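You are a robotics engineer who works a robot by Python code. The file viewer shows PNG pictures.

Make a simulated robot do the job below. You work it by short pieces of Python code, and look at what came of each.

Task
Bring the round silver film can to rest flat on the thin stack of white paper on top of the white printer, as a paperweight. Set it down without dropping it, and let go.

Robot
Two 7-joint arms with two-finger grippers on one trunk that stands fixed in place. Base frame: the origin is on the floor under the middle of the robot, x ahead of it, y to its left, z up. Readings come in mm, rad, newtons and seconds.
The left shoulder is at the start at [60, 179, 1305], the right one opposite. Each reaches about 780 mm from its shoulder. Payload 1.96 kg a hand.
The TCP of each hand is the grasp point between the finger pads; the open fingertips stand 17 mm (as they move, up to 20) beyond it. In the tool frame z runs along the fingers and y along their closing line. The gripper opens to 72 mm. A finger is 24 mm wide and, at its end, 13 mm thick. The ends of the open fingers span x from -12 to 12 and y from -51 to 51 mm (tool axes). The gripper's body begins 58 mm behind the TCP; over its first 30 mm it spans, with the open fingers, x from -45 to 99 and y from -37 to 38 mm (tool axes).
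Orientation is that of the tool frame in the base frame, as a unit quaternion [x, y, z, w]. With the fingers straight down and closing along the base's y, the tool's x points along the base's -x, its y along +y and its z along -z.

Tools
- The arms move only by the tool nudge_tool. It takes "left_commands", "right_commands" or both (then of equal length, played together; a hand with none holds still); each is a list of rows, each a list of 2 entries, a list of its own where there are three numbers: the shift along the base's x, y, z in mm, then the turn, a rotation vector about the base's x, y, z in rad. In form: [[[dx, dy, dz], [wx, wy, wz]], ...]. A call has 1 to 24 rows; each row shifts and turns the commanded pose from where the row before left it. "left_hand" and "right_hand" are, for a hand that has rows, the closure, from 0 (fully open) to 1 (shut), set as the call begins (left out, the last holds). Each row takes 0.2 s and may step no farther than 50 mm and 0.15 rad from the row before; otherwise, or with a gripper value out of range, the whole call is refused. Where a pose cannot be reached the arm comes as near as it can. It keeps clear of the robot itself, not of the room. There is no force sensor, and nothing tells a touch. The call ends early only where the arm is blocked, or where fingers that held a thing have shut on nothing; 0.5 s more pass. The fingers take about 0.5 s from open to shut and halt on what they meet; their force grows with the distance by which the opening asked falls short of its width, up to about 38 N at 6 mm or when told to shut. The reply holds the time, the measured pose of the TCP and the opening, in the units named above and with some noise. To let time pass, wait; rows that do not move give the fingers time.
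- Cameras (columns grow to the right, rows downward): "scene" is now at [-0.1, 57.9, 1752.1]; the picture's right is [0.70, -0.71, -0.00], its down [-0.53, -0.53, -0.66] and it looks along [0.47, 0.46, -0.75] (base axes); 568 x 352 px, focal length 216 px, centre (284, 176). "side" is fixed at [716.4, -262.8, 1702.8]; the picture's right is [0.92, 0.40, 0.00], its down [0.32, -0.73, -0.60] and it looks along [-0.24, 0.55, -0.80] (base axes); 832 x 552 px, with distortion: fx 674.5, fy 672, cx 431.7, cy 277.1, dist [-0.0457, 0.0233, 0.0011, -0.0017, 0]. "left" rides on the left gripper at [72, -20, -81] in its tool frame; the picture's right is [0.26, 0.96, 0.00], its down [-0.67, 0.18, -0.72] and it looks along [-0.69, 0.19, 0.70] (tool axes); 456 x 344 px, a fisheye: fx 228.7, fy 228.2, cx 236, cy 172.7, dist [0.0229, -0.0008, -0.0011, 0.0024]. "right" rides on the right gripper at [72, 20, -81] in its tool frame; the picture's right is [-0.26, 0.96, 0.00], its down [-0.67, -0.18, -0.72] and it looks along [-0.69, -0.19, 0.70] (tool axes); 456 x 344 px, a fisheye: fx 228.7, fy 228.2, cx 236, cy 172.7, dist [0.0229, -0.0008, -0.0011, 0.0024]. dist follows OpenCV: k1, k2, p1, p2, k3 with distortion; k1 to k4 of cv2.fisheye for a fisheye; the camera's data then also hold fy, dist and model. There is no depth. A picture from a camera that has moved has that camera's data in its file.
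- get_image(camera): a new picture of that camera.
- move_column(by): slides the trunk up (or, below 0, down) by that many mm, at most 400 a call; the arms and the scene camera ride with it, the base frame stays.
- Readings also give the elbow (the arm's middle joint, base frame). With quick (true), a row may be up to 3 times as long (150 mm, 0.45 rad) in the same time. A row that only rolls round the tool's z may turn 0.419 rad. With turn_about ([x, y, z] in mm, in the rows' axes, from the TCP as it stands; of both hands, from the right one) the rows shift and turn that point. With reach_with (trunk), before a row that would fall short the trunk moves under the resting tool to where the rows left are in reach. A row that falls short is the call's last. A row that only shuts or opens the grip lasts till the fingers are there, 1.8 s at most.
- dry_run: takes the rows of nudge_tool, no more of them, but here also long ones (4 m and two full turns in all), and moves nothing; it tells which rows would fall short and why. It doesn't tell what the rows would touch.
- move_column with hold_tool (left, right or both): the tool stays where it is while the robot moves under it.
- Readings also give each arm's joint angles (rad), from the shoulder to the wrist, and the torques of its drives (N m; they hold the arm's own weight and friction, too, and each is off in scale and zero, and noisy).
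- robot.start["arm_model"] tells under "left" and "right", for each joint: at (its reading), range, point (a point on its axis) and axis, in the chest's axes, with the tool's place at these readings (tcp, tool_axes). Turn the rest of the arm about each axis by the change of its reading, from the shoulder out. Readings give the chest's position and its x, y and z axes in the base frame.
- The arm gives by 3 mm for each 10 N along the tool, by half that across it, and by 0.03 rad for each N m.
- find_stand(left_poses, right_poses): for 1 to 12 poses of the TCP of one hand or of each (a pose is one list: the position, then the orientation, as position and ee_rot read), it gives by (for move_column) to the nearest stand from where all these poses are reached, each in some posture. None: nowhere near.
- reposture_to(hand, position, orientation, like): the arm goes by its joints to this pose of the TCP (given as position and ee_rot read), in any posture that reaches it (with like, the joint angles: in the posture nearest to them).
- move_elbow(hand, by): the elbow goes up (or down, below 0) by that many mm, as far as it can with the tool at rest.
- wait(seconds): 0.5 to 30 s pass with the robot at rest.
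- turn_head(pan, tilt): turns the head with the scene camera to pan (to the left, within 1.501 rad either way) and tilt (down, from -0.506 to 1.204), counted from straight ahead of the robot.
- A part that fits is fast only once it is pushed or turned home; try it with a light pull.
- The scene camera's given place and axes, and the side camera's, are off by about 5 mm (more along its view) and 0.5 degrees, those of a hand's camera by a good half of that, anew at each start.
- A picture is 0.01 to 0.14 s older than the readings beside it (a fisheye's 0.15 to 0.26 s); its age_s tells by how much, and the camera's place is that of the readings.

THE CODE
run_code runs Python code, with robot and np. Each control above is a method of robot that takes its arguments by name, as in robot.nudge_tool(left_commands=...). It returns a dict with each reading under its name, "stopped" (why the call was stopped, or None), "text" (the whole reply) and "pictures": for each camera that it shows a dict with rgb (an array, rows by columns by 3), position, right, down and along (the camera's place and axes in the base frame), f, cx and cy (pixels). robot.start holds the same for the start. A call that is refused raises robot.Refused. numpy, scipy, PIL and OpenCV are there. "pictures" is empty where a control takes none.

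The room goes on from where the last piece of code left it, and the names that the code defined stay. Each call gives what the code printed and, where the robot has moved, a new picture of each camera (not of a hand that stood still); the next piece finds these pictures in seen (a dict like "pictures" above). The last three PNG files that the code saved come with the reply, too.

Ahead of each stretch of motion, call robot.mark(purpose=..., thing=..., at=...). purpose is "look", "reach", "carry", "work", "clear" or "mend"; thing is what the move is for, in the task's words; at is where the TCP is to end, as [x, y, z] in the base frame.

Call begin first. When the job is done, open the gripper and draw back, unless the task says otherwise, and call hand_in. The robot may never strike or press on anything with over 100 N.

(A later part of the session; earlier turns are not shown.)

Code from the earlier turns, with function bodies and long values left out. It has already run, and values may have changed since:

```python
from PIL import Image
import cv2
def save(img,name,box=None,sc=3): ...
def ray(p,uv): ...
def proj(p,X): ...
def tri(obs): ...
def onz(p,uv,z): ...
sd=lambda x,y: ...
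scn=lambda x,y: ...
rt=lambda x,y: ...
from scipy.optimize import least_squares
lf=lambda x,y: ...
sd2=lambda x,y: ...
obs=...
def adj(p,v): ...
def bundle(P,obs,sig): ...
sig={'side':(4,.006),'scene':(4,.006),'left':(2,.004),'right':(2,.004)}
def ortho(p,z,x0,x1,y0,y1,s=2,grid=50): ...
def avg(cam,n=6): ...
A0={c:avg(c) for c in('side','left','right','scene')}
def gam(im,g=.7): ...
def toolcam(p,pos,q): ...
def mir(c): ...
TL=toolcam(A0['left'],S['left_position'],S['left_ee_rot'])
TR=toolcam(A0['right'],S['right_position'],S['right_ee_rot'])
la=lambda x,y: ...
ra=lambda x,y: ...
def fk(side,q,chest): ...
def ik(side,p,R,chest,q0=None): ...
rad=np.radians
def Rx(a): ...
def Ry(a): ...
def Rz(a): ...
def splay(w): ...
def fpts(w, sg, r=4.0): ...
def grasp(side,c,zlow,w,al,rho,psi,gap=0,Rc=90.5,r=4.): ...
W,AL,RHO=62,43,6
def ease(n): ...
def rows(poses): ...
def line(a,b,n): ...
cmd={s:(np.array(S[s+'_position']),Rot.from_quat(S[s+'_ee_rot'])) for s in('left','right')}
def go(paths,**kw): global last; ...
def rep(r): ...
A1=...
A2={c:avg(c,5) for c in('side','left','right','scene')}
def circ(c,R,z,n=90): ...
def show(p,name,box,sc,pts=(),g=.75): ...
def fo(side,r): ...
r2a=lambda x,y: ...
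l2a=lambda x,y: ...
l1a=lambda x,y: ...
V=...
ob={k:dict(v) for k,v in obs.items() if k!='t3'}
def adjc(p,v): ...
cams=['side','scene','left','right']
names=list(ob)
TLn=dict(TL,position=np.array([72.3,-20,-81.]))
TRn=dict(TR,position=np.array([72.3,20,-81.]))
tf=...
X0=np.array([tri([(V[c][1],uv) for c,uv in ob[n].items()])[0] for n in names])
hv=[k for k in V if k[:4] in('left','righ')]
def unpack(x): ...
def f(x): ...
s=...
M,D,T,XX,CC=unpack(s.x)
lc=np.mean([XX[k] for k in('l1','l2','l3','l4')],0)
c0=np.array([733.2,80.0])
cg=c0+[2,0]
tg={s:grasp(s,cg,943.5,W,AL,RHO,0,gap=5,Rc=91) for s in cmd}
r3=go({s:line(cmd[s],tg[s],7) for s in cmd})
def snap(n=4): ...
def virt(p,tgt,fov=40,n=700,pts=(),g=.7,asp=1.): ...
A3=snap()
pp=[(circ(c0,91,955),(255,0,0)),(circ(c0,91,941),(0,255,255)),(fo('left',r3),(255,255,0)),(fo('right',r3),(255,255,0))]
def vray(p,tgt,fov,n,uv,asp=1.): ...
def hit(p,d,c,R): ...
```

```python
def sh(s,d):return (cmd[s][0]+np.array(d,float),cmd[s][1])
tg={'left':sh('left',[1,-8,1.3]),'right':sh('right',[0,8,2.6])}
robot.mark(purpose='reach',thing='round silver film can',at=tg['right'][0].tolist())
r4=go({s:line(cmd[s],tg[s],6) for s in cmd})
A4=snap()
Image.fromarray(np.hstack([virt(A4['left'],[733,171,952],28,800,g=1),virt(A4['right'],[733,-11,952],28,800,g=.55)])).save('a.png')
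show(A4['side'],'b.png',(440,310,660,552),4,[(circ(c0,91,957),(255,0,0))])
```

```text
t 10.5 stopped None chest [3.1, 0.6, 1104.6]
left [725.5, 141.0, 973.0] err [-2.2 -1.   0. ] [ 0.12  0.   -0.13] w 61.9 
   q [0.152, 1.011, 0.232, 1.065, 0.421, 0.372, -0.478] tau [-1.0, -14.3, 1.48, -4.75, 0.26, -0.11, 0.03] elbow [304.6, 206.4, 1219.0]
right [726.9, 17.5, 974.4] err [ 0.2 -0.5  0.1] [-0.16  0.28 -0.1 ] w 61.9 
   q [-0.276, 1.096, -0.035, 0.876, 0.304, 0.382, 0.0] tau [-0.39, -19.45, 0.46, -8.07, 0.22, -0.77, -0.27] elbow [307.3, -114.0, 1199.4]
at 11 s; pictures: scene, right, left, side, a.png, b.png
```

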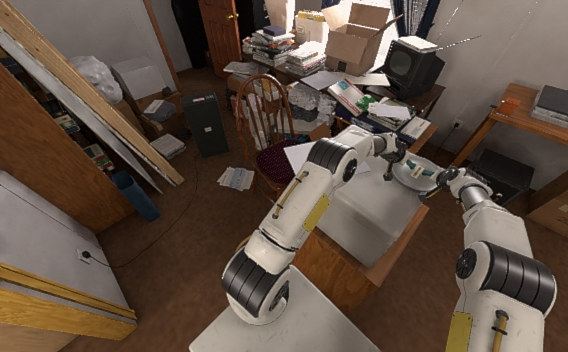

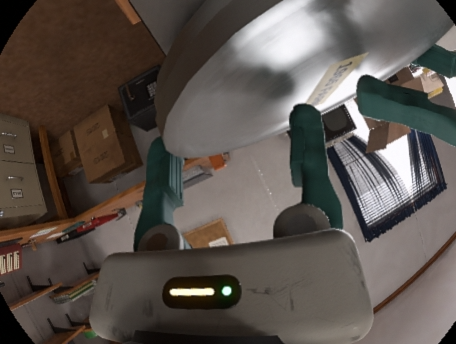

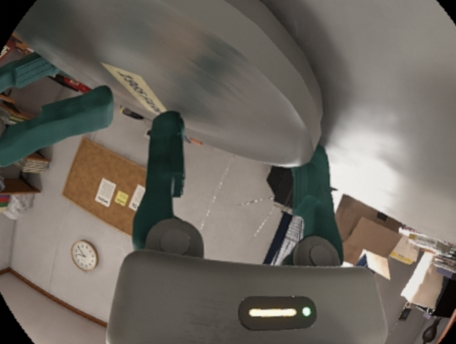

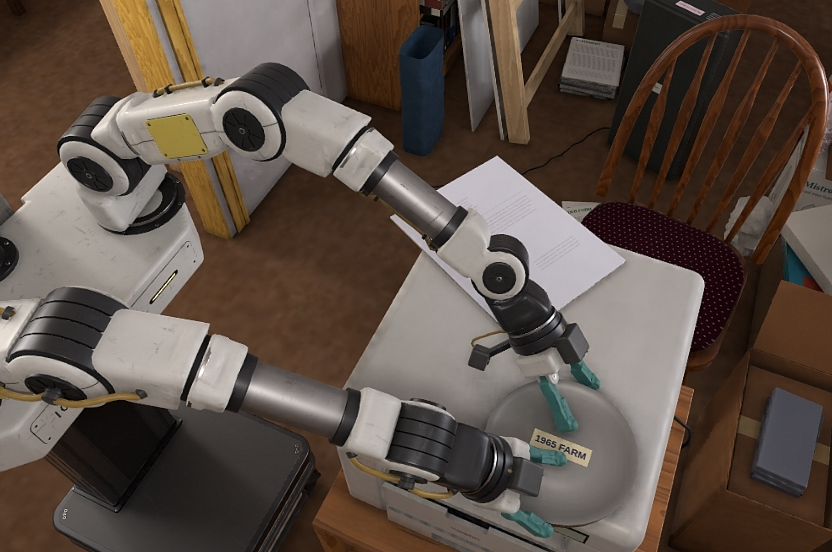

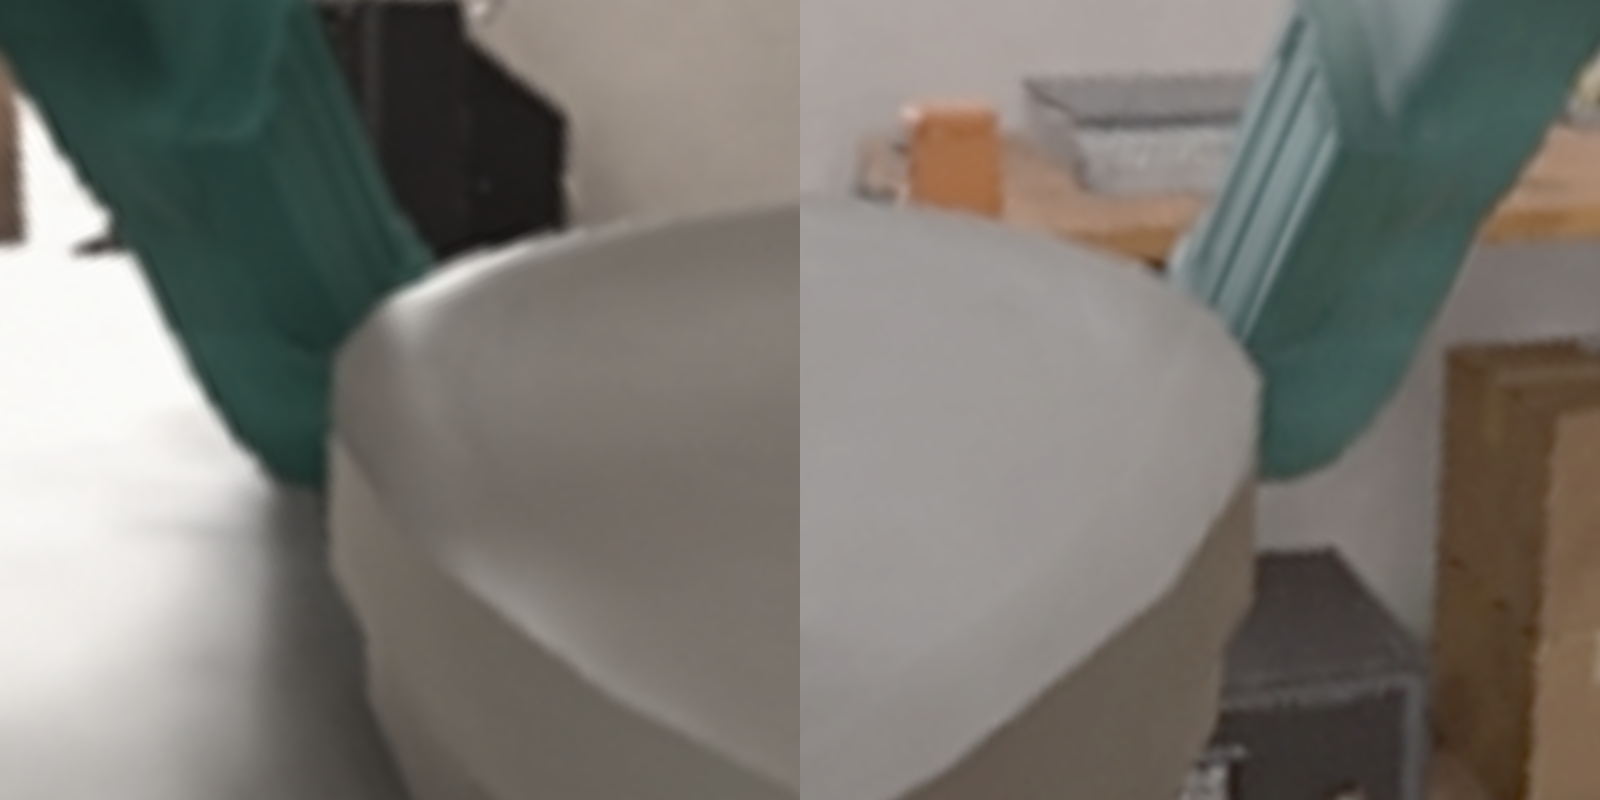

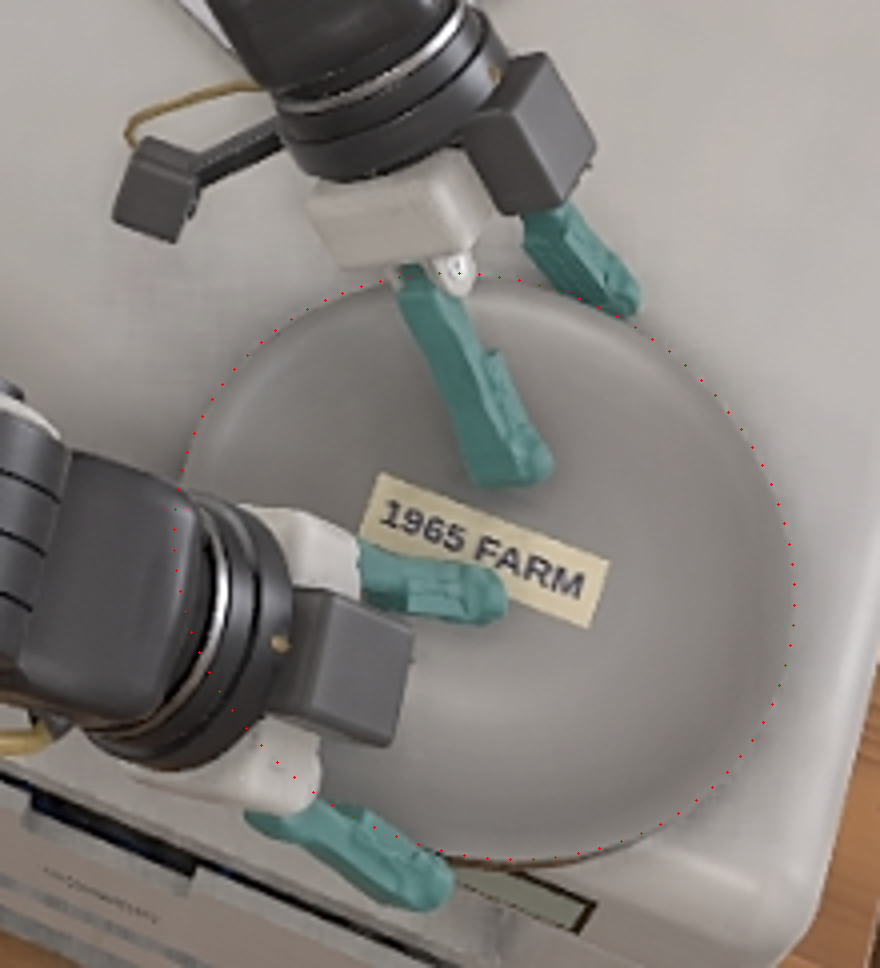

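```python
tg={'left':sh('left',[0,-3,.6]),'right':sh('right',[0,4,-.3])}
r5=go({s:line(cmd[s],tg[s],3) for s in cmd})
A5=snap()
Image.fromarray(np.vstack([virt(A5['left'],[733,110,950],100,1400,g=1,asp=.45),virt(A5['right'],[733,50,950],100,1400,g=.6,asp=.45)])).save('a.png')
show(A5['side'],'b.png',(440,310,660,552),4,[(circ(c0,91,957),(255,0,0))])
def force(side,r,ref):
    p,R,pts=fk(side,r[side+'_joint angles'],np.zeros(3));q=np.array(r[side+'_joint angles']);sg=1 if side=='left' else -1
    k=fpts(W,sg)[0][0];J=[]
    for i in range(7):
        d=np.zeros(7);d[i]=1e-4;p2,R2,_=fk(side,q+d,np.zeros(3));J.append((p2+R2@k-p-R@k)/1e-4/1000)
    return np.linalg.lstsq(np.array(J),np.array(r[side+'_joint torques'])-ref[side+'_joint torques'],rcond=None)[0].round(1)
for s in cmd:print(s,force(s,r4,r3),force(s,r5,r3))
```

```text
t 11.4 stopped None chest [3.6, 0.5, 1104.5]
left [727.0, 141.6, 972.4] err [-0.7  2.6 -1.2] [ 0.21 -0.06  0.29] w 63.4 
   q [0.145, 1.007, 0.225, 1.065, 0.419, 0.372, -0.469] tau [-5.2, -17.35, 4.91, -5.68, 0.71, 0.2, 0.02] elbow [304.1, 207.8, 1218.3]
right [727.2, 18.2, 974.9] err [ 0.5 -3.8  0.9] [-0.63  0.15 -0.17] w 62.8 
   q [-0.288, 1.096, -0.049, 0.874, 0.298, 0.382, 0.014] tau [-6.38, -20.13, 3.56, -7.98, 0.84, -0.68, -0.14] elbow [309.0, -109.4, 1196.8]
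left [ 0.9 -1.1 -0.1] [-1.7 -7.2  5.2]
right [-0.8  0.7  0.7] [-4.7  8.1  1.8]
at 11 s; pictures: scene, side, a.png, b.png
```

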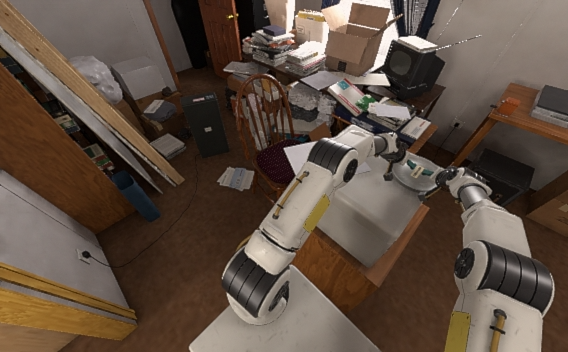

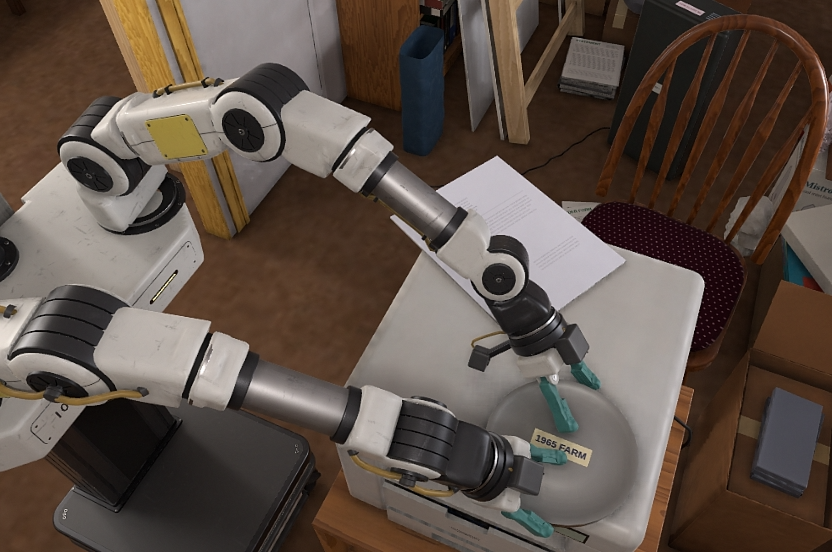

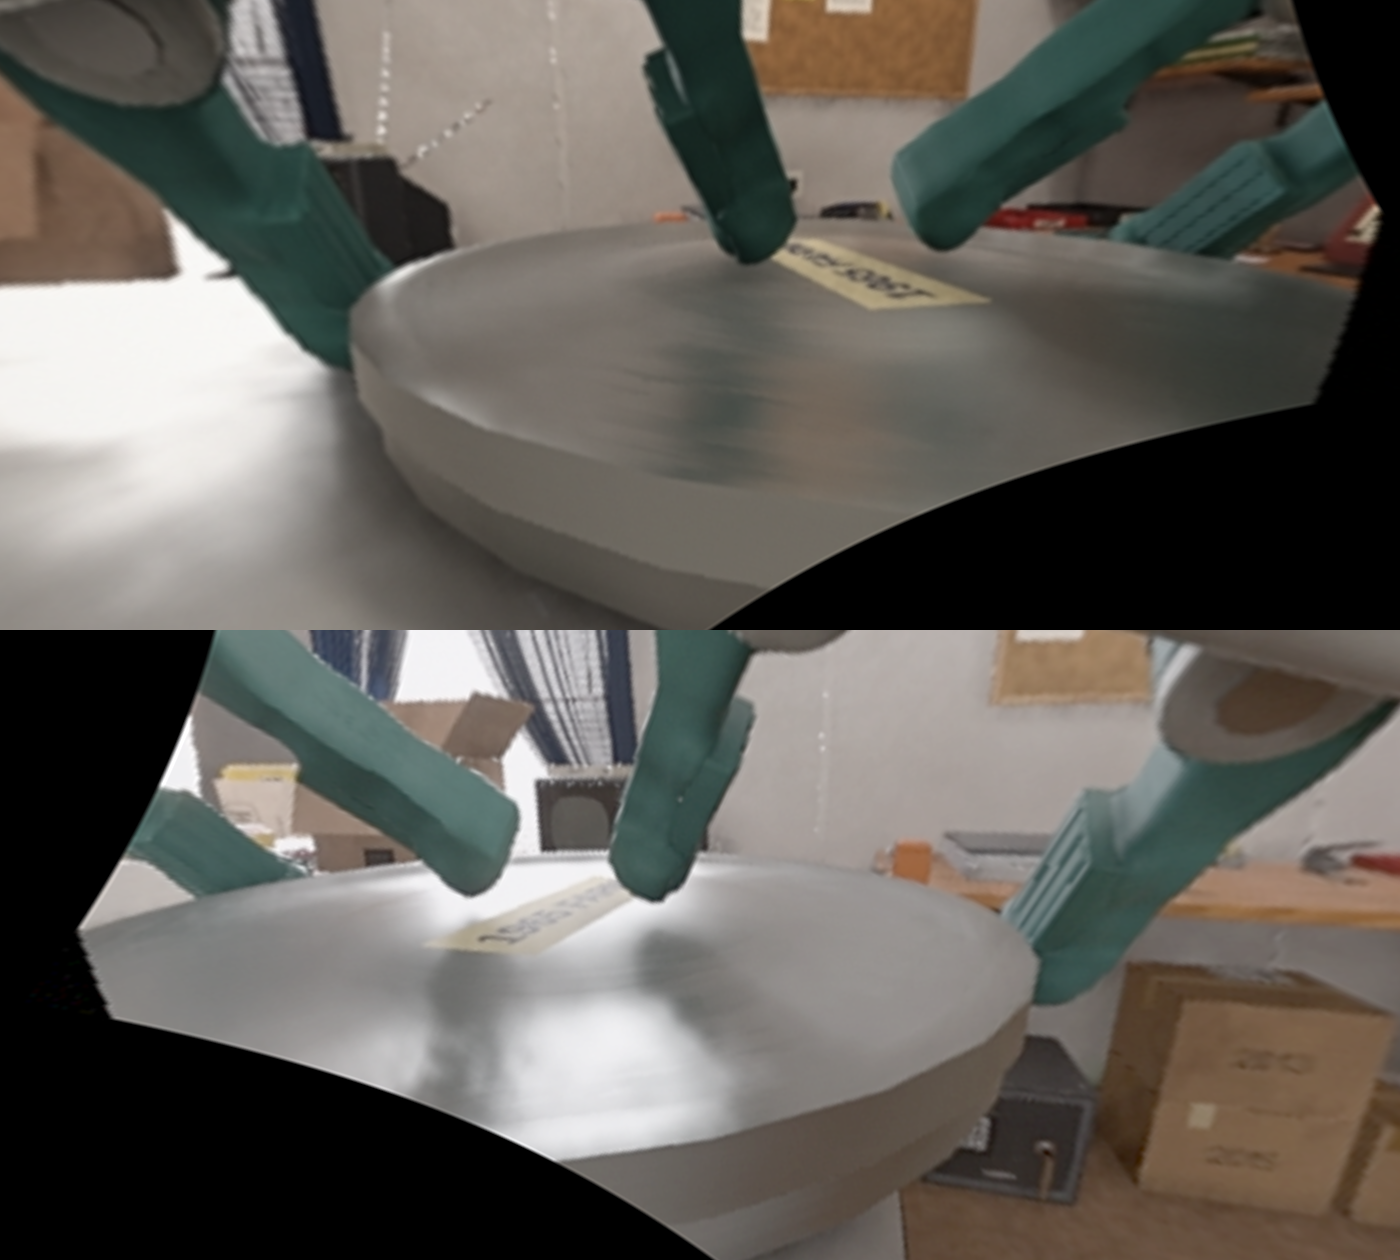

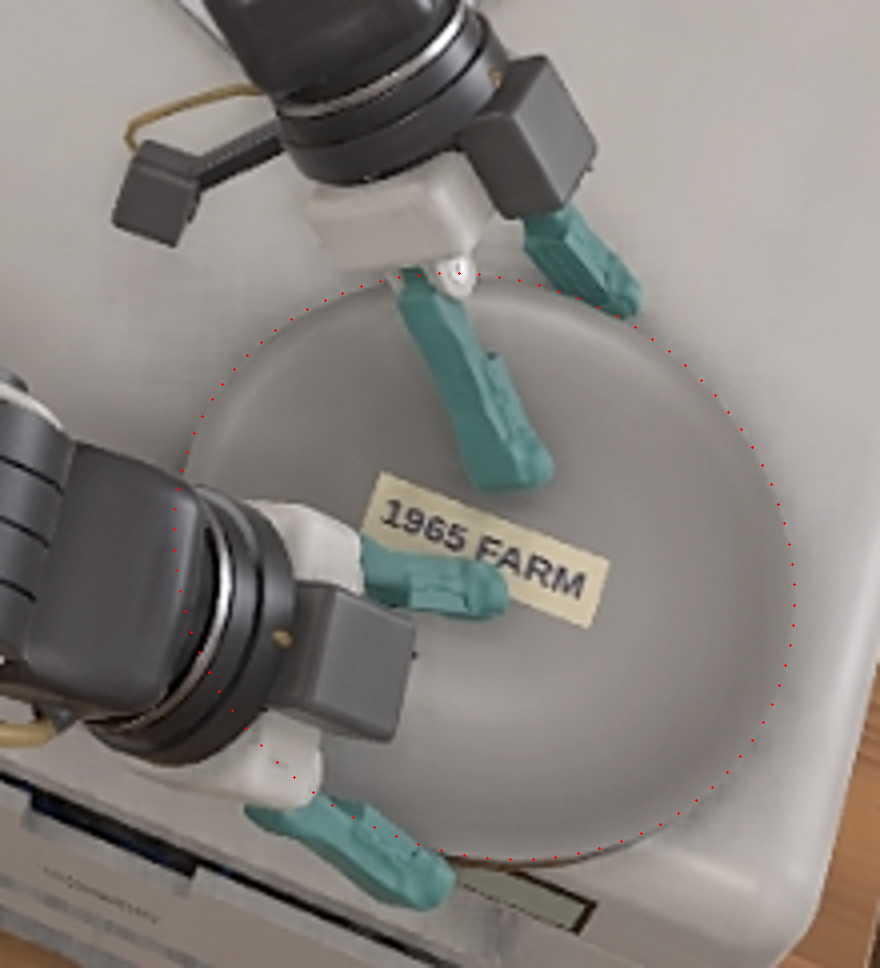

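```python
pc=np.mean([XX[k] for k in('pn','pr','pl','pf')],0);u=(XX['pn']-XX['pl'])[:2];u/=np.linalg.norm(u);v=np.array([-u[1],u[0]])
c1=pc[:2]+24*u-5*v;print(pc,u,v,c1)
d=np.r_[c1-c0,0]
seq={}
for s,sg in(('left',1),('right',-1)):
    q=np.array([0,-4.*sg,0])
    seq[s]=[cmd[s],sh(s,q),sh(s,q+[0,0,25]),sh(s,q+[0,0,25]+d/2),sh(s,q+[0,0,25]+d),sh(s,q+[0,0,2]+d)]
print(robot.dry_run(left_commands=rows(seq['left']),right_commands=rows(seq['right']))['text'])
```

```text
[561.45066402 368.59281793 943.69611581] [ 0.88458272 -0.46638334] [0.46638334 0.88458272] [580.34873257 352.9767043 ]
every row is in reach
at 11 s; pictures: scene, side
```

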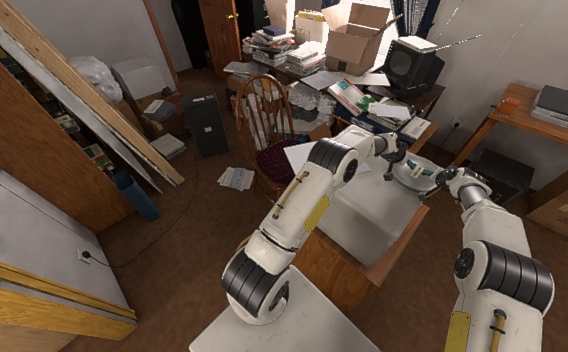

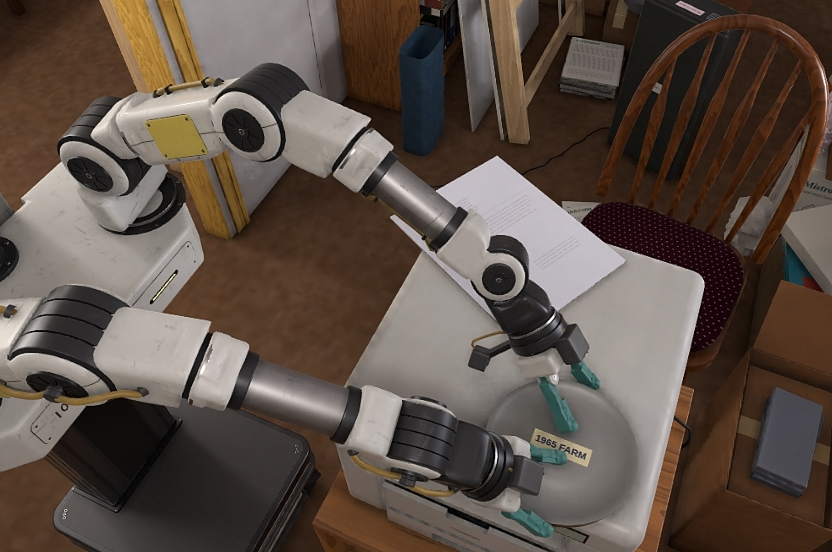

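```python
robot.mark(purpose='carry',thing='round silver film can',at=seq['right'][-1][0].tolist())
paths={}
for s,sg in(('left',1),('right',-1)):
    a=sh(s,[0,-4*sg,0]);b=sh(s,[-2,-4*sg+4,15])
    paths[s]=line(cmd[s],a,3)+line(a,b,6)[1:]
r6=go(paths)
print(r6['text'][:300])
A6=snap()
for s in cmd:print(s,force(s,r6,r3))
cc=c0+[-2,4];pp=[(circ(cc,91,957.7+15),(255,0,0))]
Image.fromarray(np.vstack([virt(A6['left'],[731,114,965],100,1400,pp,g=1,asp=.45),virt(A6['right'],[731,54,965],100,1400,pp,g=.6,asp=.45)])).save('a.png')
show(A6['side'],'b.png',(440,310,660,552),4,pp)
```

```text
t 13.7 stopped None chest [3.6, 0.5, 1105.1]
left [726.2, 144.9, 989.1] err [0.5 5.9 0.5] [ 0.56 -0.08  0.31] w 64.1 
   q [0.14, 0.972, 0.206, 1.073, 0.41, 0.394, -0.447] tau [-10.66, -16.5, 8.47, -5.65, 1.31, 0.92, 0.11] elbow [299.3, 207.6, 1230.0]
right [726.6, 22.8, 986.3] err [ 1.9 -7.2 -2.7] [-0.94  0.15 -0.3 ] w 64.1 
   q [-0.314, 1.077, -0.079, 0.867, 0.288, 0.41, 0.051] tau [-10.52, -20.97, 6.15, -9.96, 1.55, -0.85, -0.1] elbow [302.3, -102.8, 1200.4]
time: 13.7
left_position: [726.2, 144.9, 989.1]
left_ee_rot: [0.017, 0.92, -0.136, 0.367]
left_grip_width: 64.1
left_joint angles: [0.14, 0.972, 0.206, 1.073, 0.41, 0.394, -0.447]
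left_joint torques: [-10.66, -16.5, 8.47, -5.65, 1.31, 0.92, 0.11]
left_elbow: [299.3, 207.6, 1230.0]
right_position: [7
left [  2.3 -15.2   3.3]
right [-1.5 15.1  2.1]
at 14 s; pictures: scene, right, left, side, a.png, b.png
```

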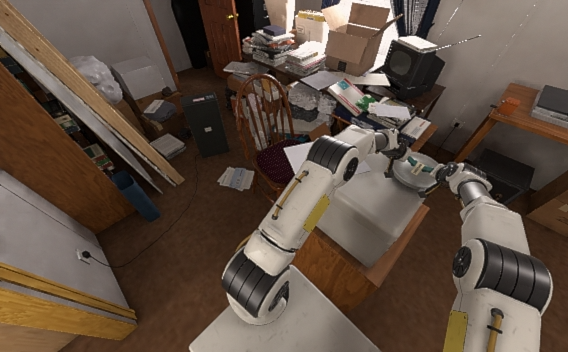

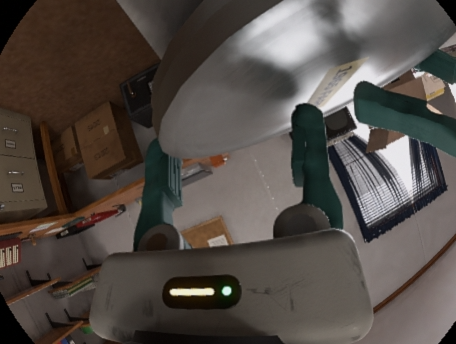

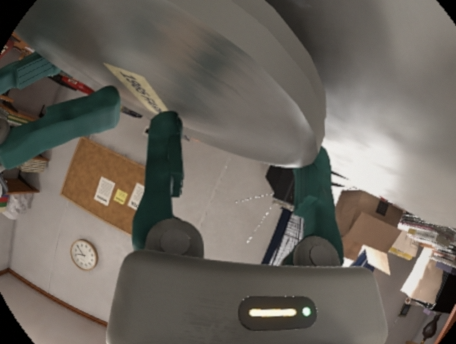

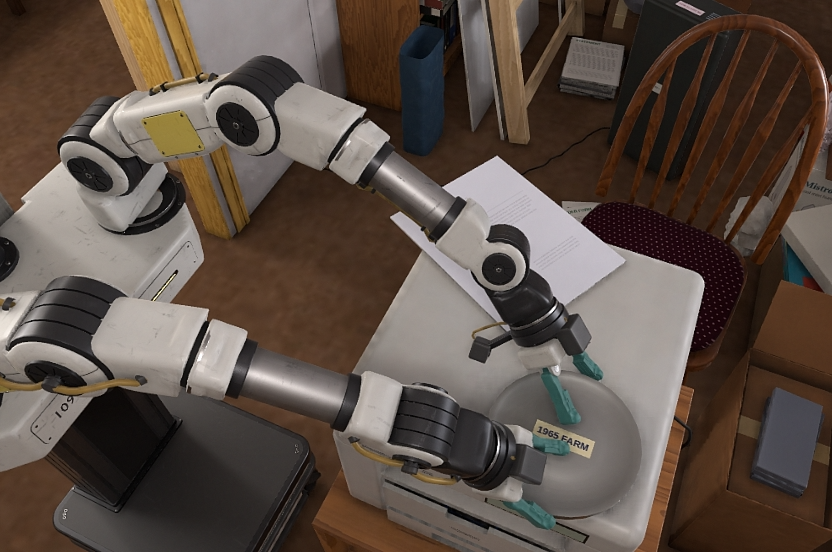

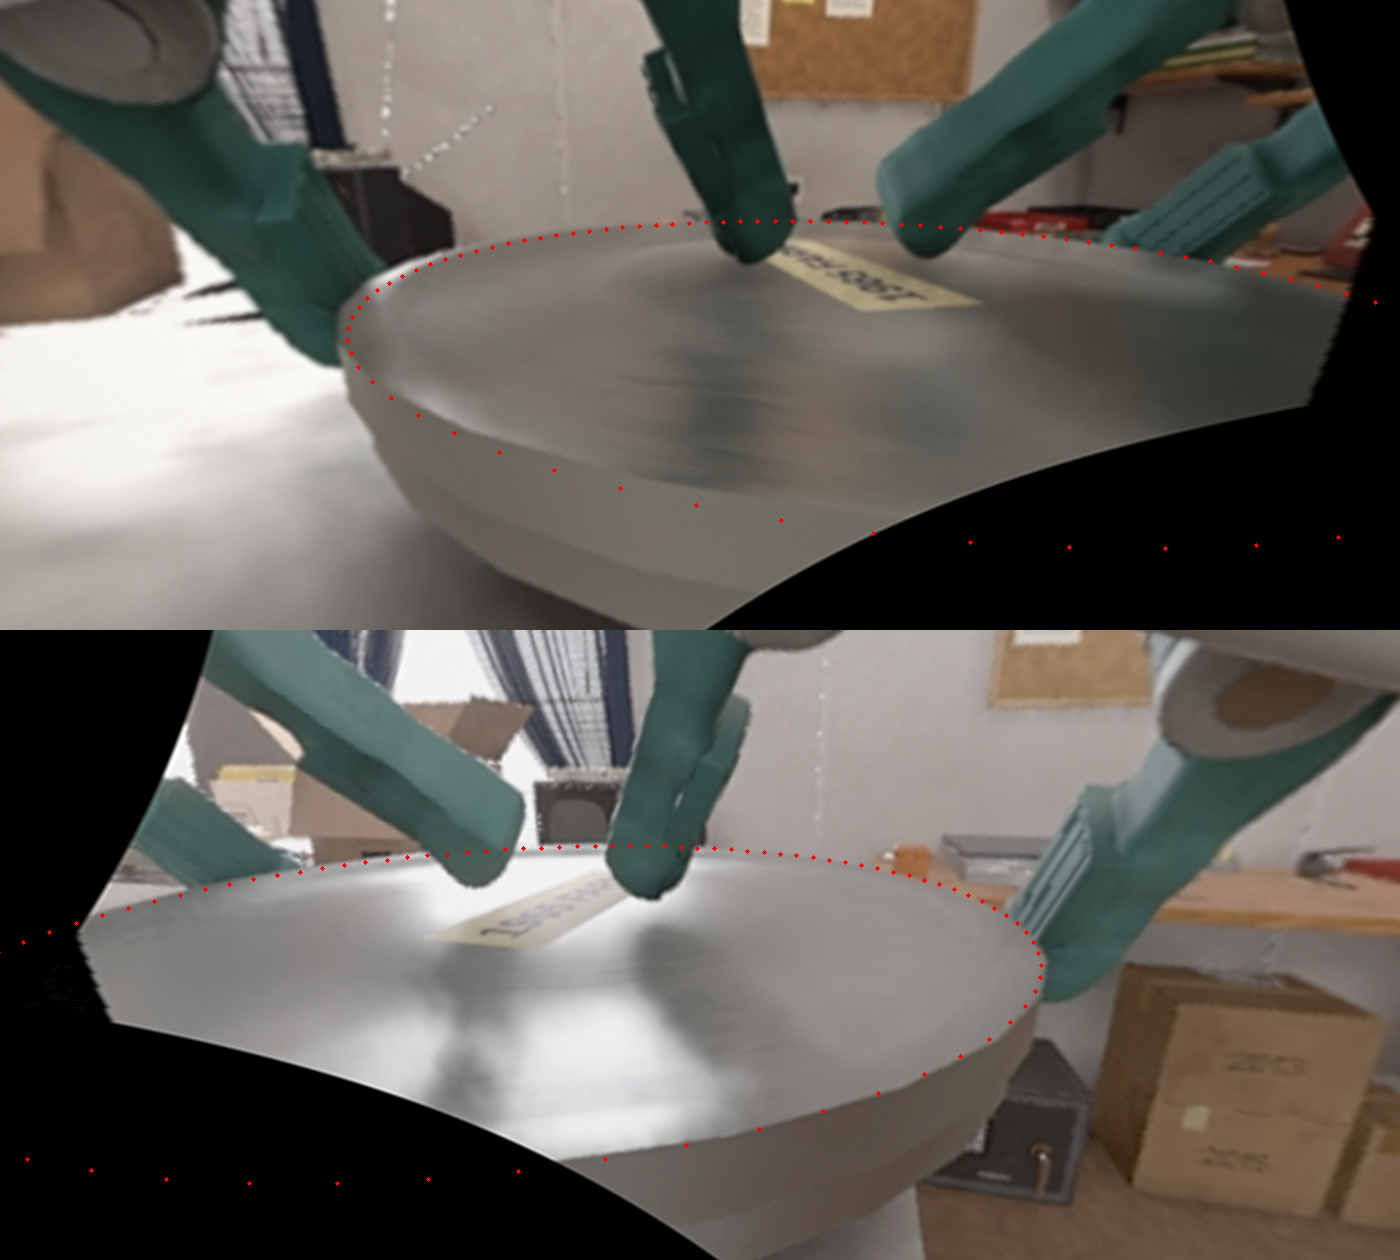

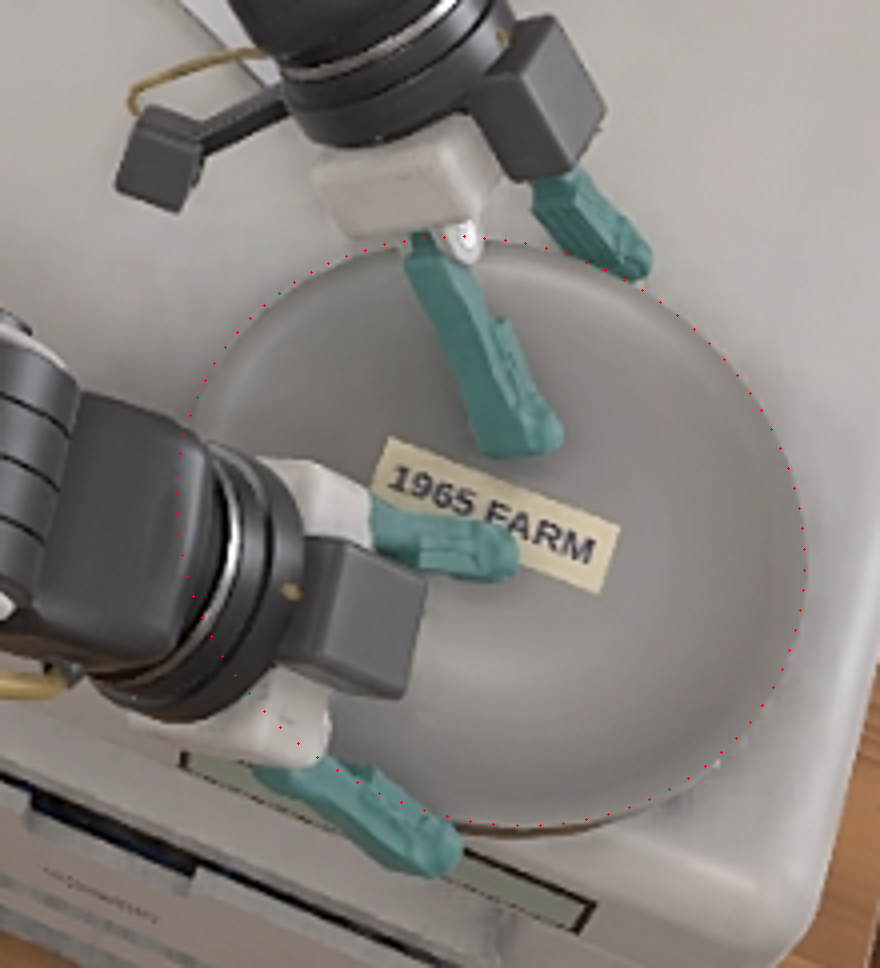

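```python
d=np.r_[c1-(c0+[-1,4]),0];n=20;e=ease(n);t=np.arange(n+1)/n
paths={}
for s,sg in(('left',1),('right',-1)):
    paths[s]=[(cmd[s][0]+d*e[i]+[0,-sg*1.*min(1,i/2),8*np.sin(np.pi*t[i])],cmd[s][1]) for i in range(n+1)]
dr=robot.dry_run(left_commands=rows(paths['left']),right_commands=rows(paths['right']))['text'];print(dr)
if dr.startswith('every row'):
    robot.mark(purpose='carry',thing='round silver film can',at=(paths['right'][-1][0]-[0,0,14]).tolist())
    r7=go(paths)
    A7=snap()
    pp=[(circ(c1,91,957.7+15),(255,0,0))]
    Image.fromarray(np.vstack([virt(A7['left'],[c1[0],c1[1]+30,965],100,1400,pp,g=1,asp=.45),virt(A7['right'],[c1[0],c1[1]-30,965],100,1400,pp,g=.8,asp=.45)])).save('a.png')
    show(A7['side'],'b.png',(370,110,650,360),4,pp+[(np.array([XX[k] for k in('pn','pr','pl','pf')]),(0,255,0))])
```

```text
every row is in reach
t 18.1 stopped None chest [2.6, 3.7, 1104.8]
left [570.3, 414.9, 987.8] err [-3.5  8.  -0.8] [ 0.69 -0.05  0.6 ] w 64.3 
   q [1.065, 0.824, 0.611, 1.497, 0.501, 0.552, -1.131] tau [-9.6, -12.26, 10.71, 0.32, 1.22, 3.28, 0.16] elbow [184.2, 358.6, 1266.2]
right [573.7, 293.7, 985.4] err [ 0.9 -6.3 -3.6] [-1.    0.06 -0.46] w 64.8 
   q [-1.031, 1.227, -0.581, 0.696, 0.173, 0.576, 0.867] tau [-9.76, -23.14, 1.27, -12.38, 1.28, -3.35, -0.06] elbow [213.4, 40.3, 1168.8]
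at 18 s; pictures: scene, right, left, side, a.png, b.png
```

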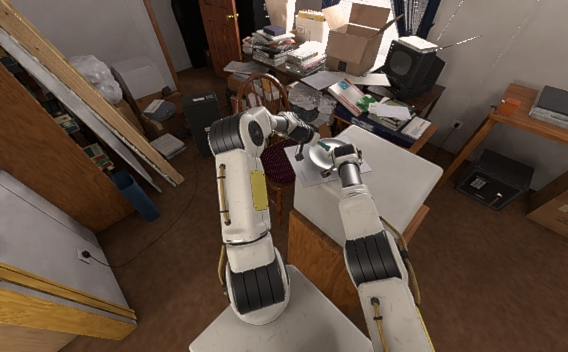

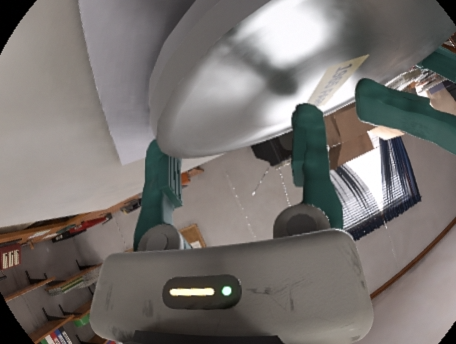

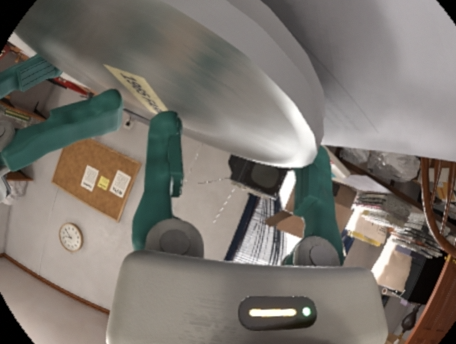

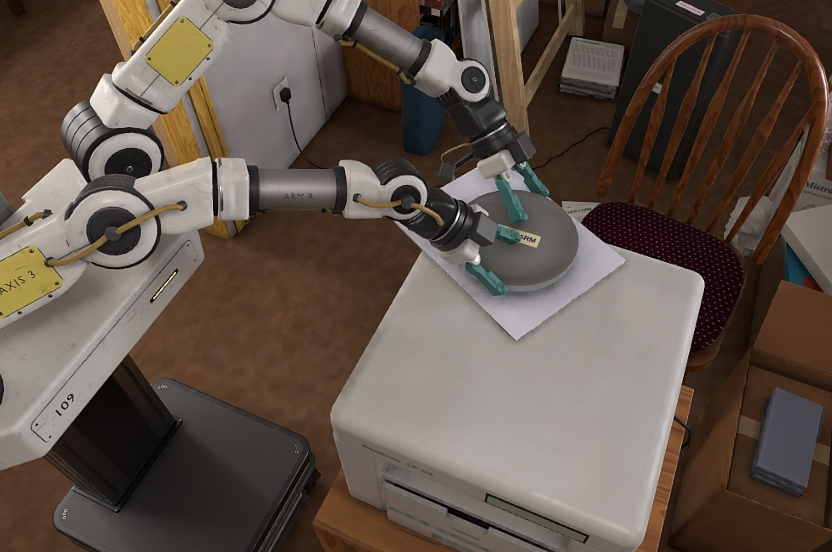

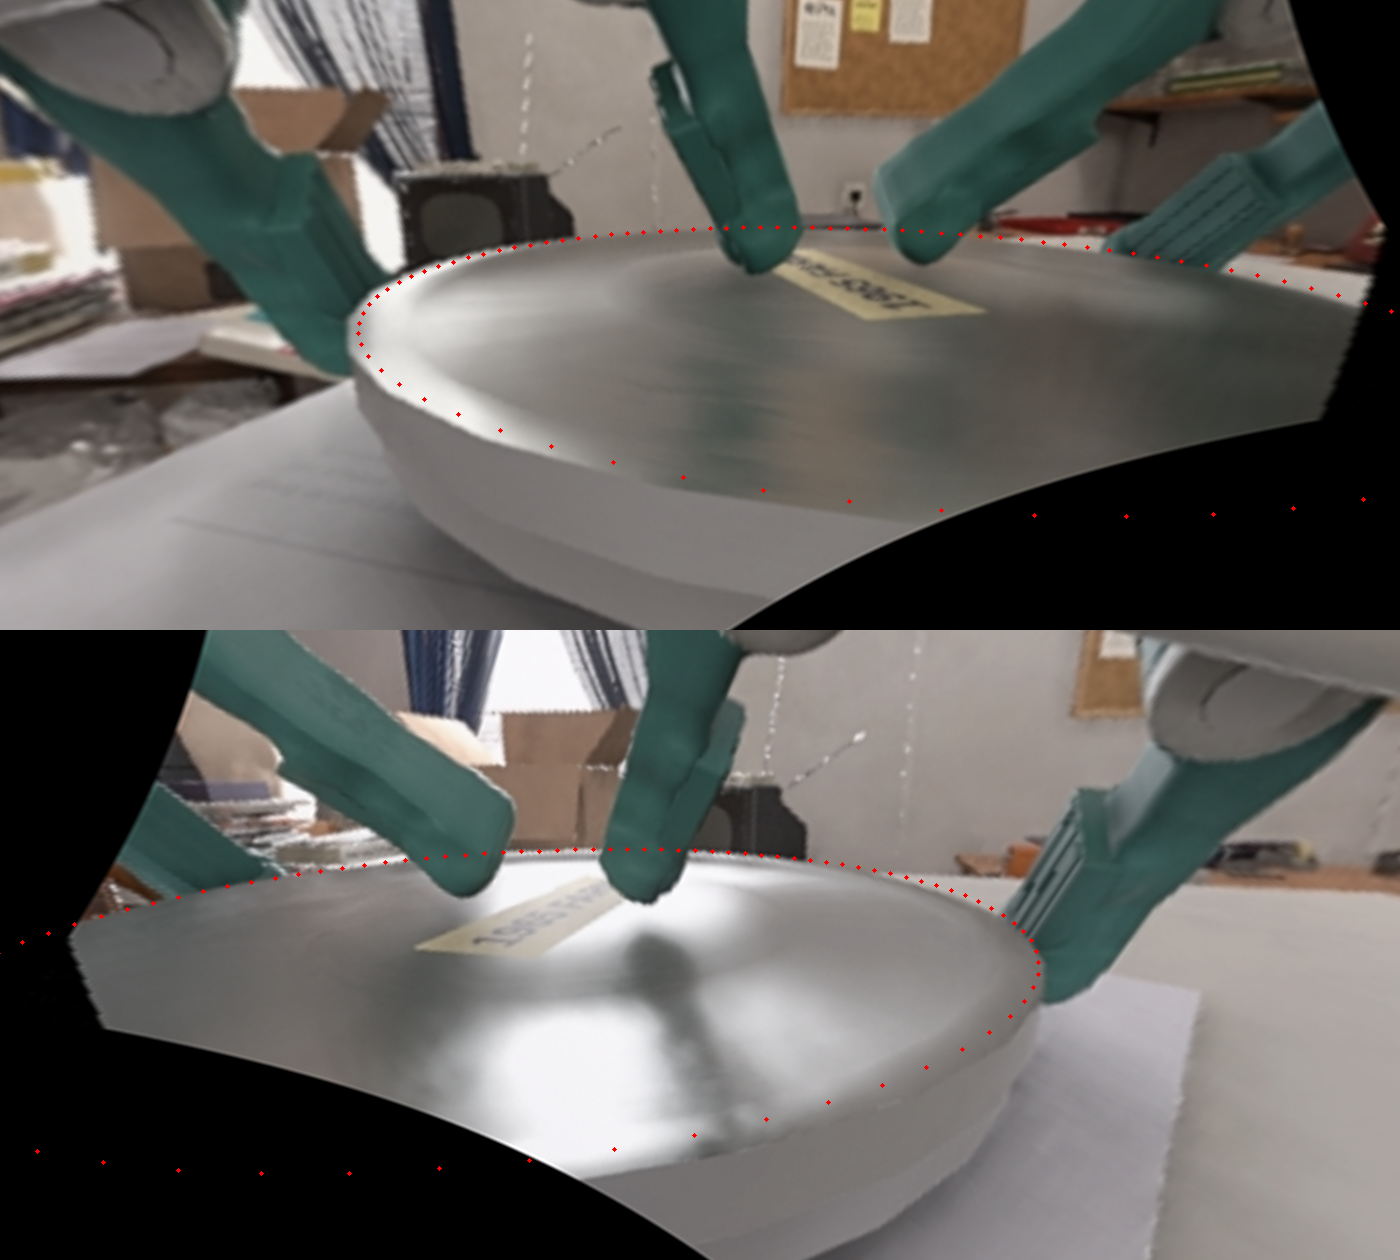

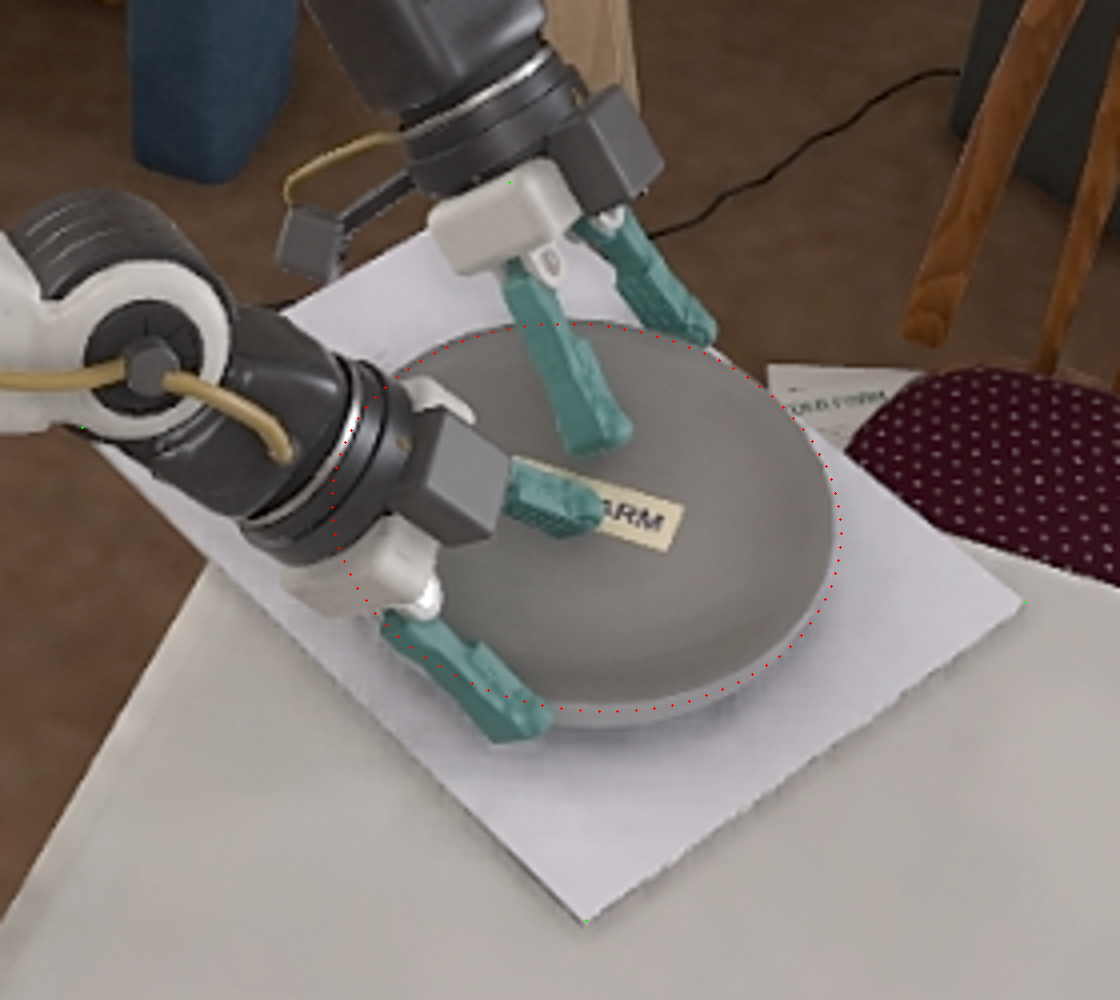

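```python
dv=vray(A7['right'],[c1[0],c1[1]-30,965],100,1400,(1203,362),.45);o=A7['right']['position']
print('paper corner seen from the right hand',o+dv*np.linalg.norm((XX['pn']-o)[:2])/np.linalg.norm(dv[:2]))
tg={'left':sh('left',[1,-2,-13.8]),'right':sh('right',[1,-2,-12.2])}
robot.mark(purpose='carry',thing='round silver film can',at=tg['right'][0].tolist())
r8=go({s:line(cmd[s],tg[s],8) for s in cmd})
for s in cmd:print(s,force(s,r8,r7))
A8=snap()
pp=[(circ(c1,91,959),(255,0,0))]
Image.fromarray(np.vstack([virt(A8['left'],[c1[0],c1[1]+30,945],100,1400,pp,g=1,asp=.45),virt(A8['right'],[c1[0],c1[1]-30,945],100,1400,pp,g=.8,asp=.45)])).save('a.png')
show(A8['side'],'b.png',(370,110,650,360),4,pp+[(np.array([XX[k] for k in('pn','pr','pl','pf')]),(0,255,0))])
```

```text
paper corner seen from the right hand [632.36161319 201.9015466  945.77718471]
t 20.0 stopped None chest [2.7, 1.9, 1103.8]
left [572.8, 413.4, 976.2] err [-2.   8.5  1.4] [ 1.13 -0.12  0.79] w 64.3 
   q [1.058, 0.855, 0.613, 1.491, 0.497, 0.525, -1.147] tau [-10.12, -9.52, 9.29, 1.56, 0.93, 3.42, 0.22] elbow [187.3, 363.8, 1258.4]
right [574.5, 291.6, 977.6] err [ 0.7 -6.4  0.8] [-1.03 -0.21 -0.39] w 64.8 
   q [-1.03, 1.244, -0.583, 0.7, 0.171, 0.557, 0.874] tau [-9.14, -20.06, 1.95, -11.49, 1.46, -3.06, 0.0] elbow [212.7, 39.2, 1162.9]
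left [ 2.6  0.8 -6.4]
right [ 3.4  1.8 -5.3]
at 20 s; pictures: scene, right, left, side, a.png, b.png
```

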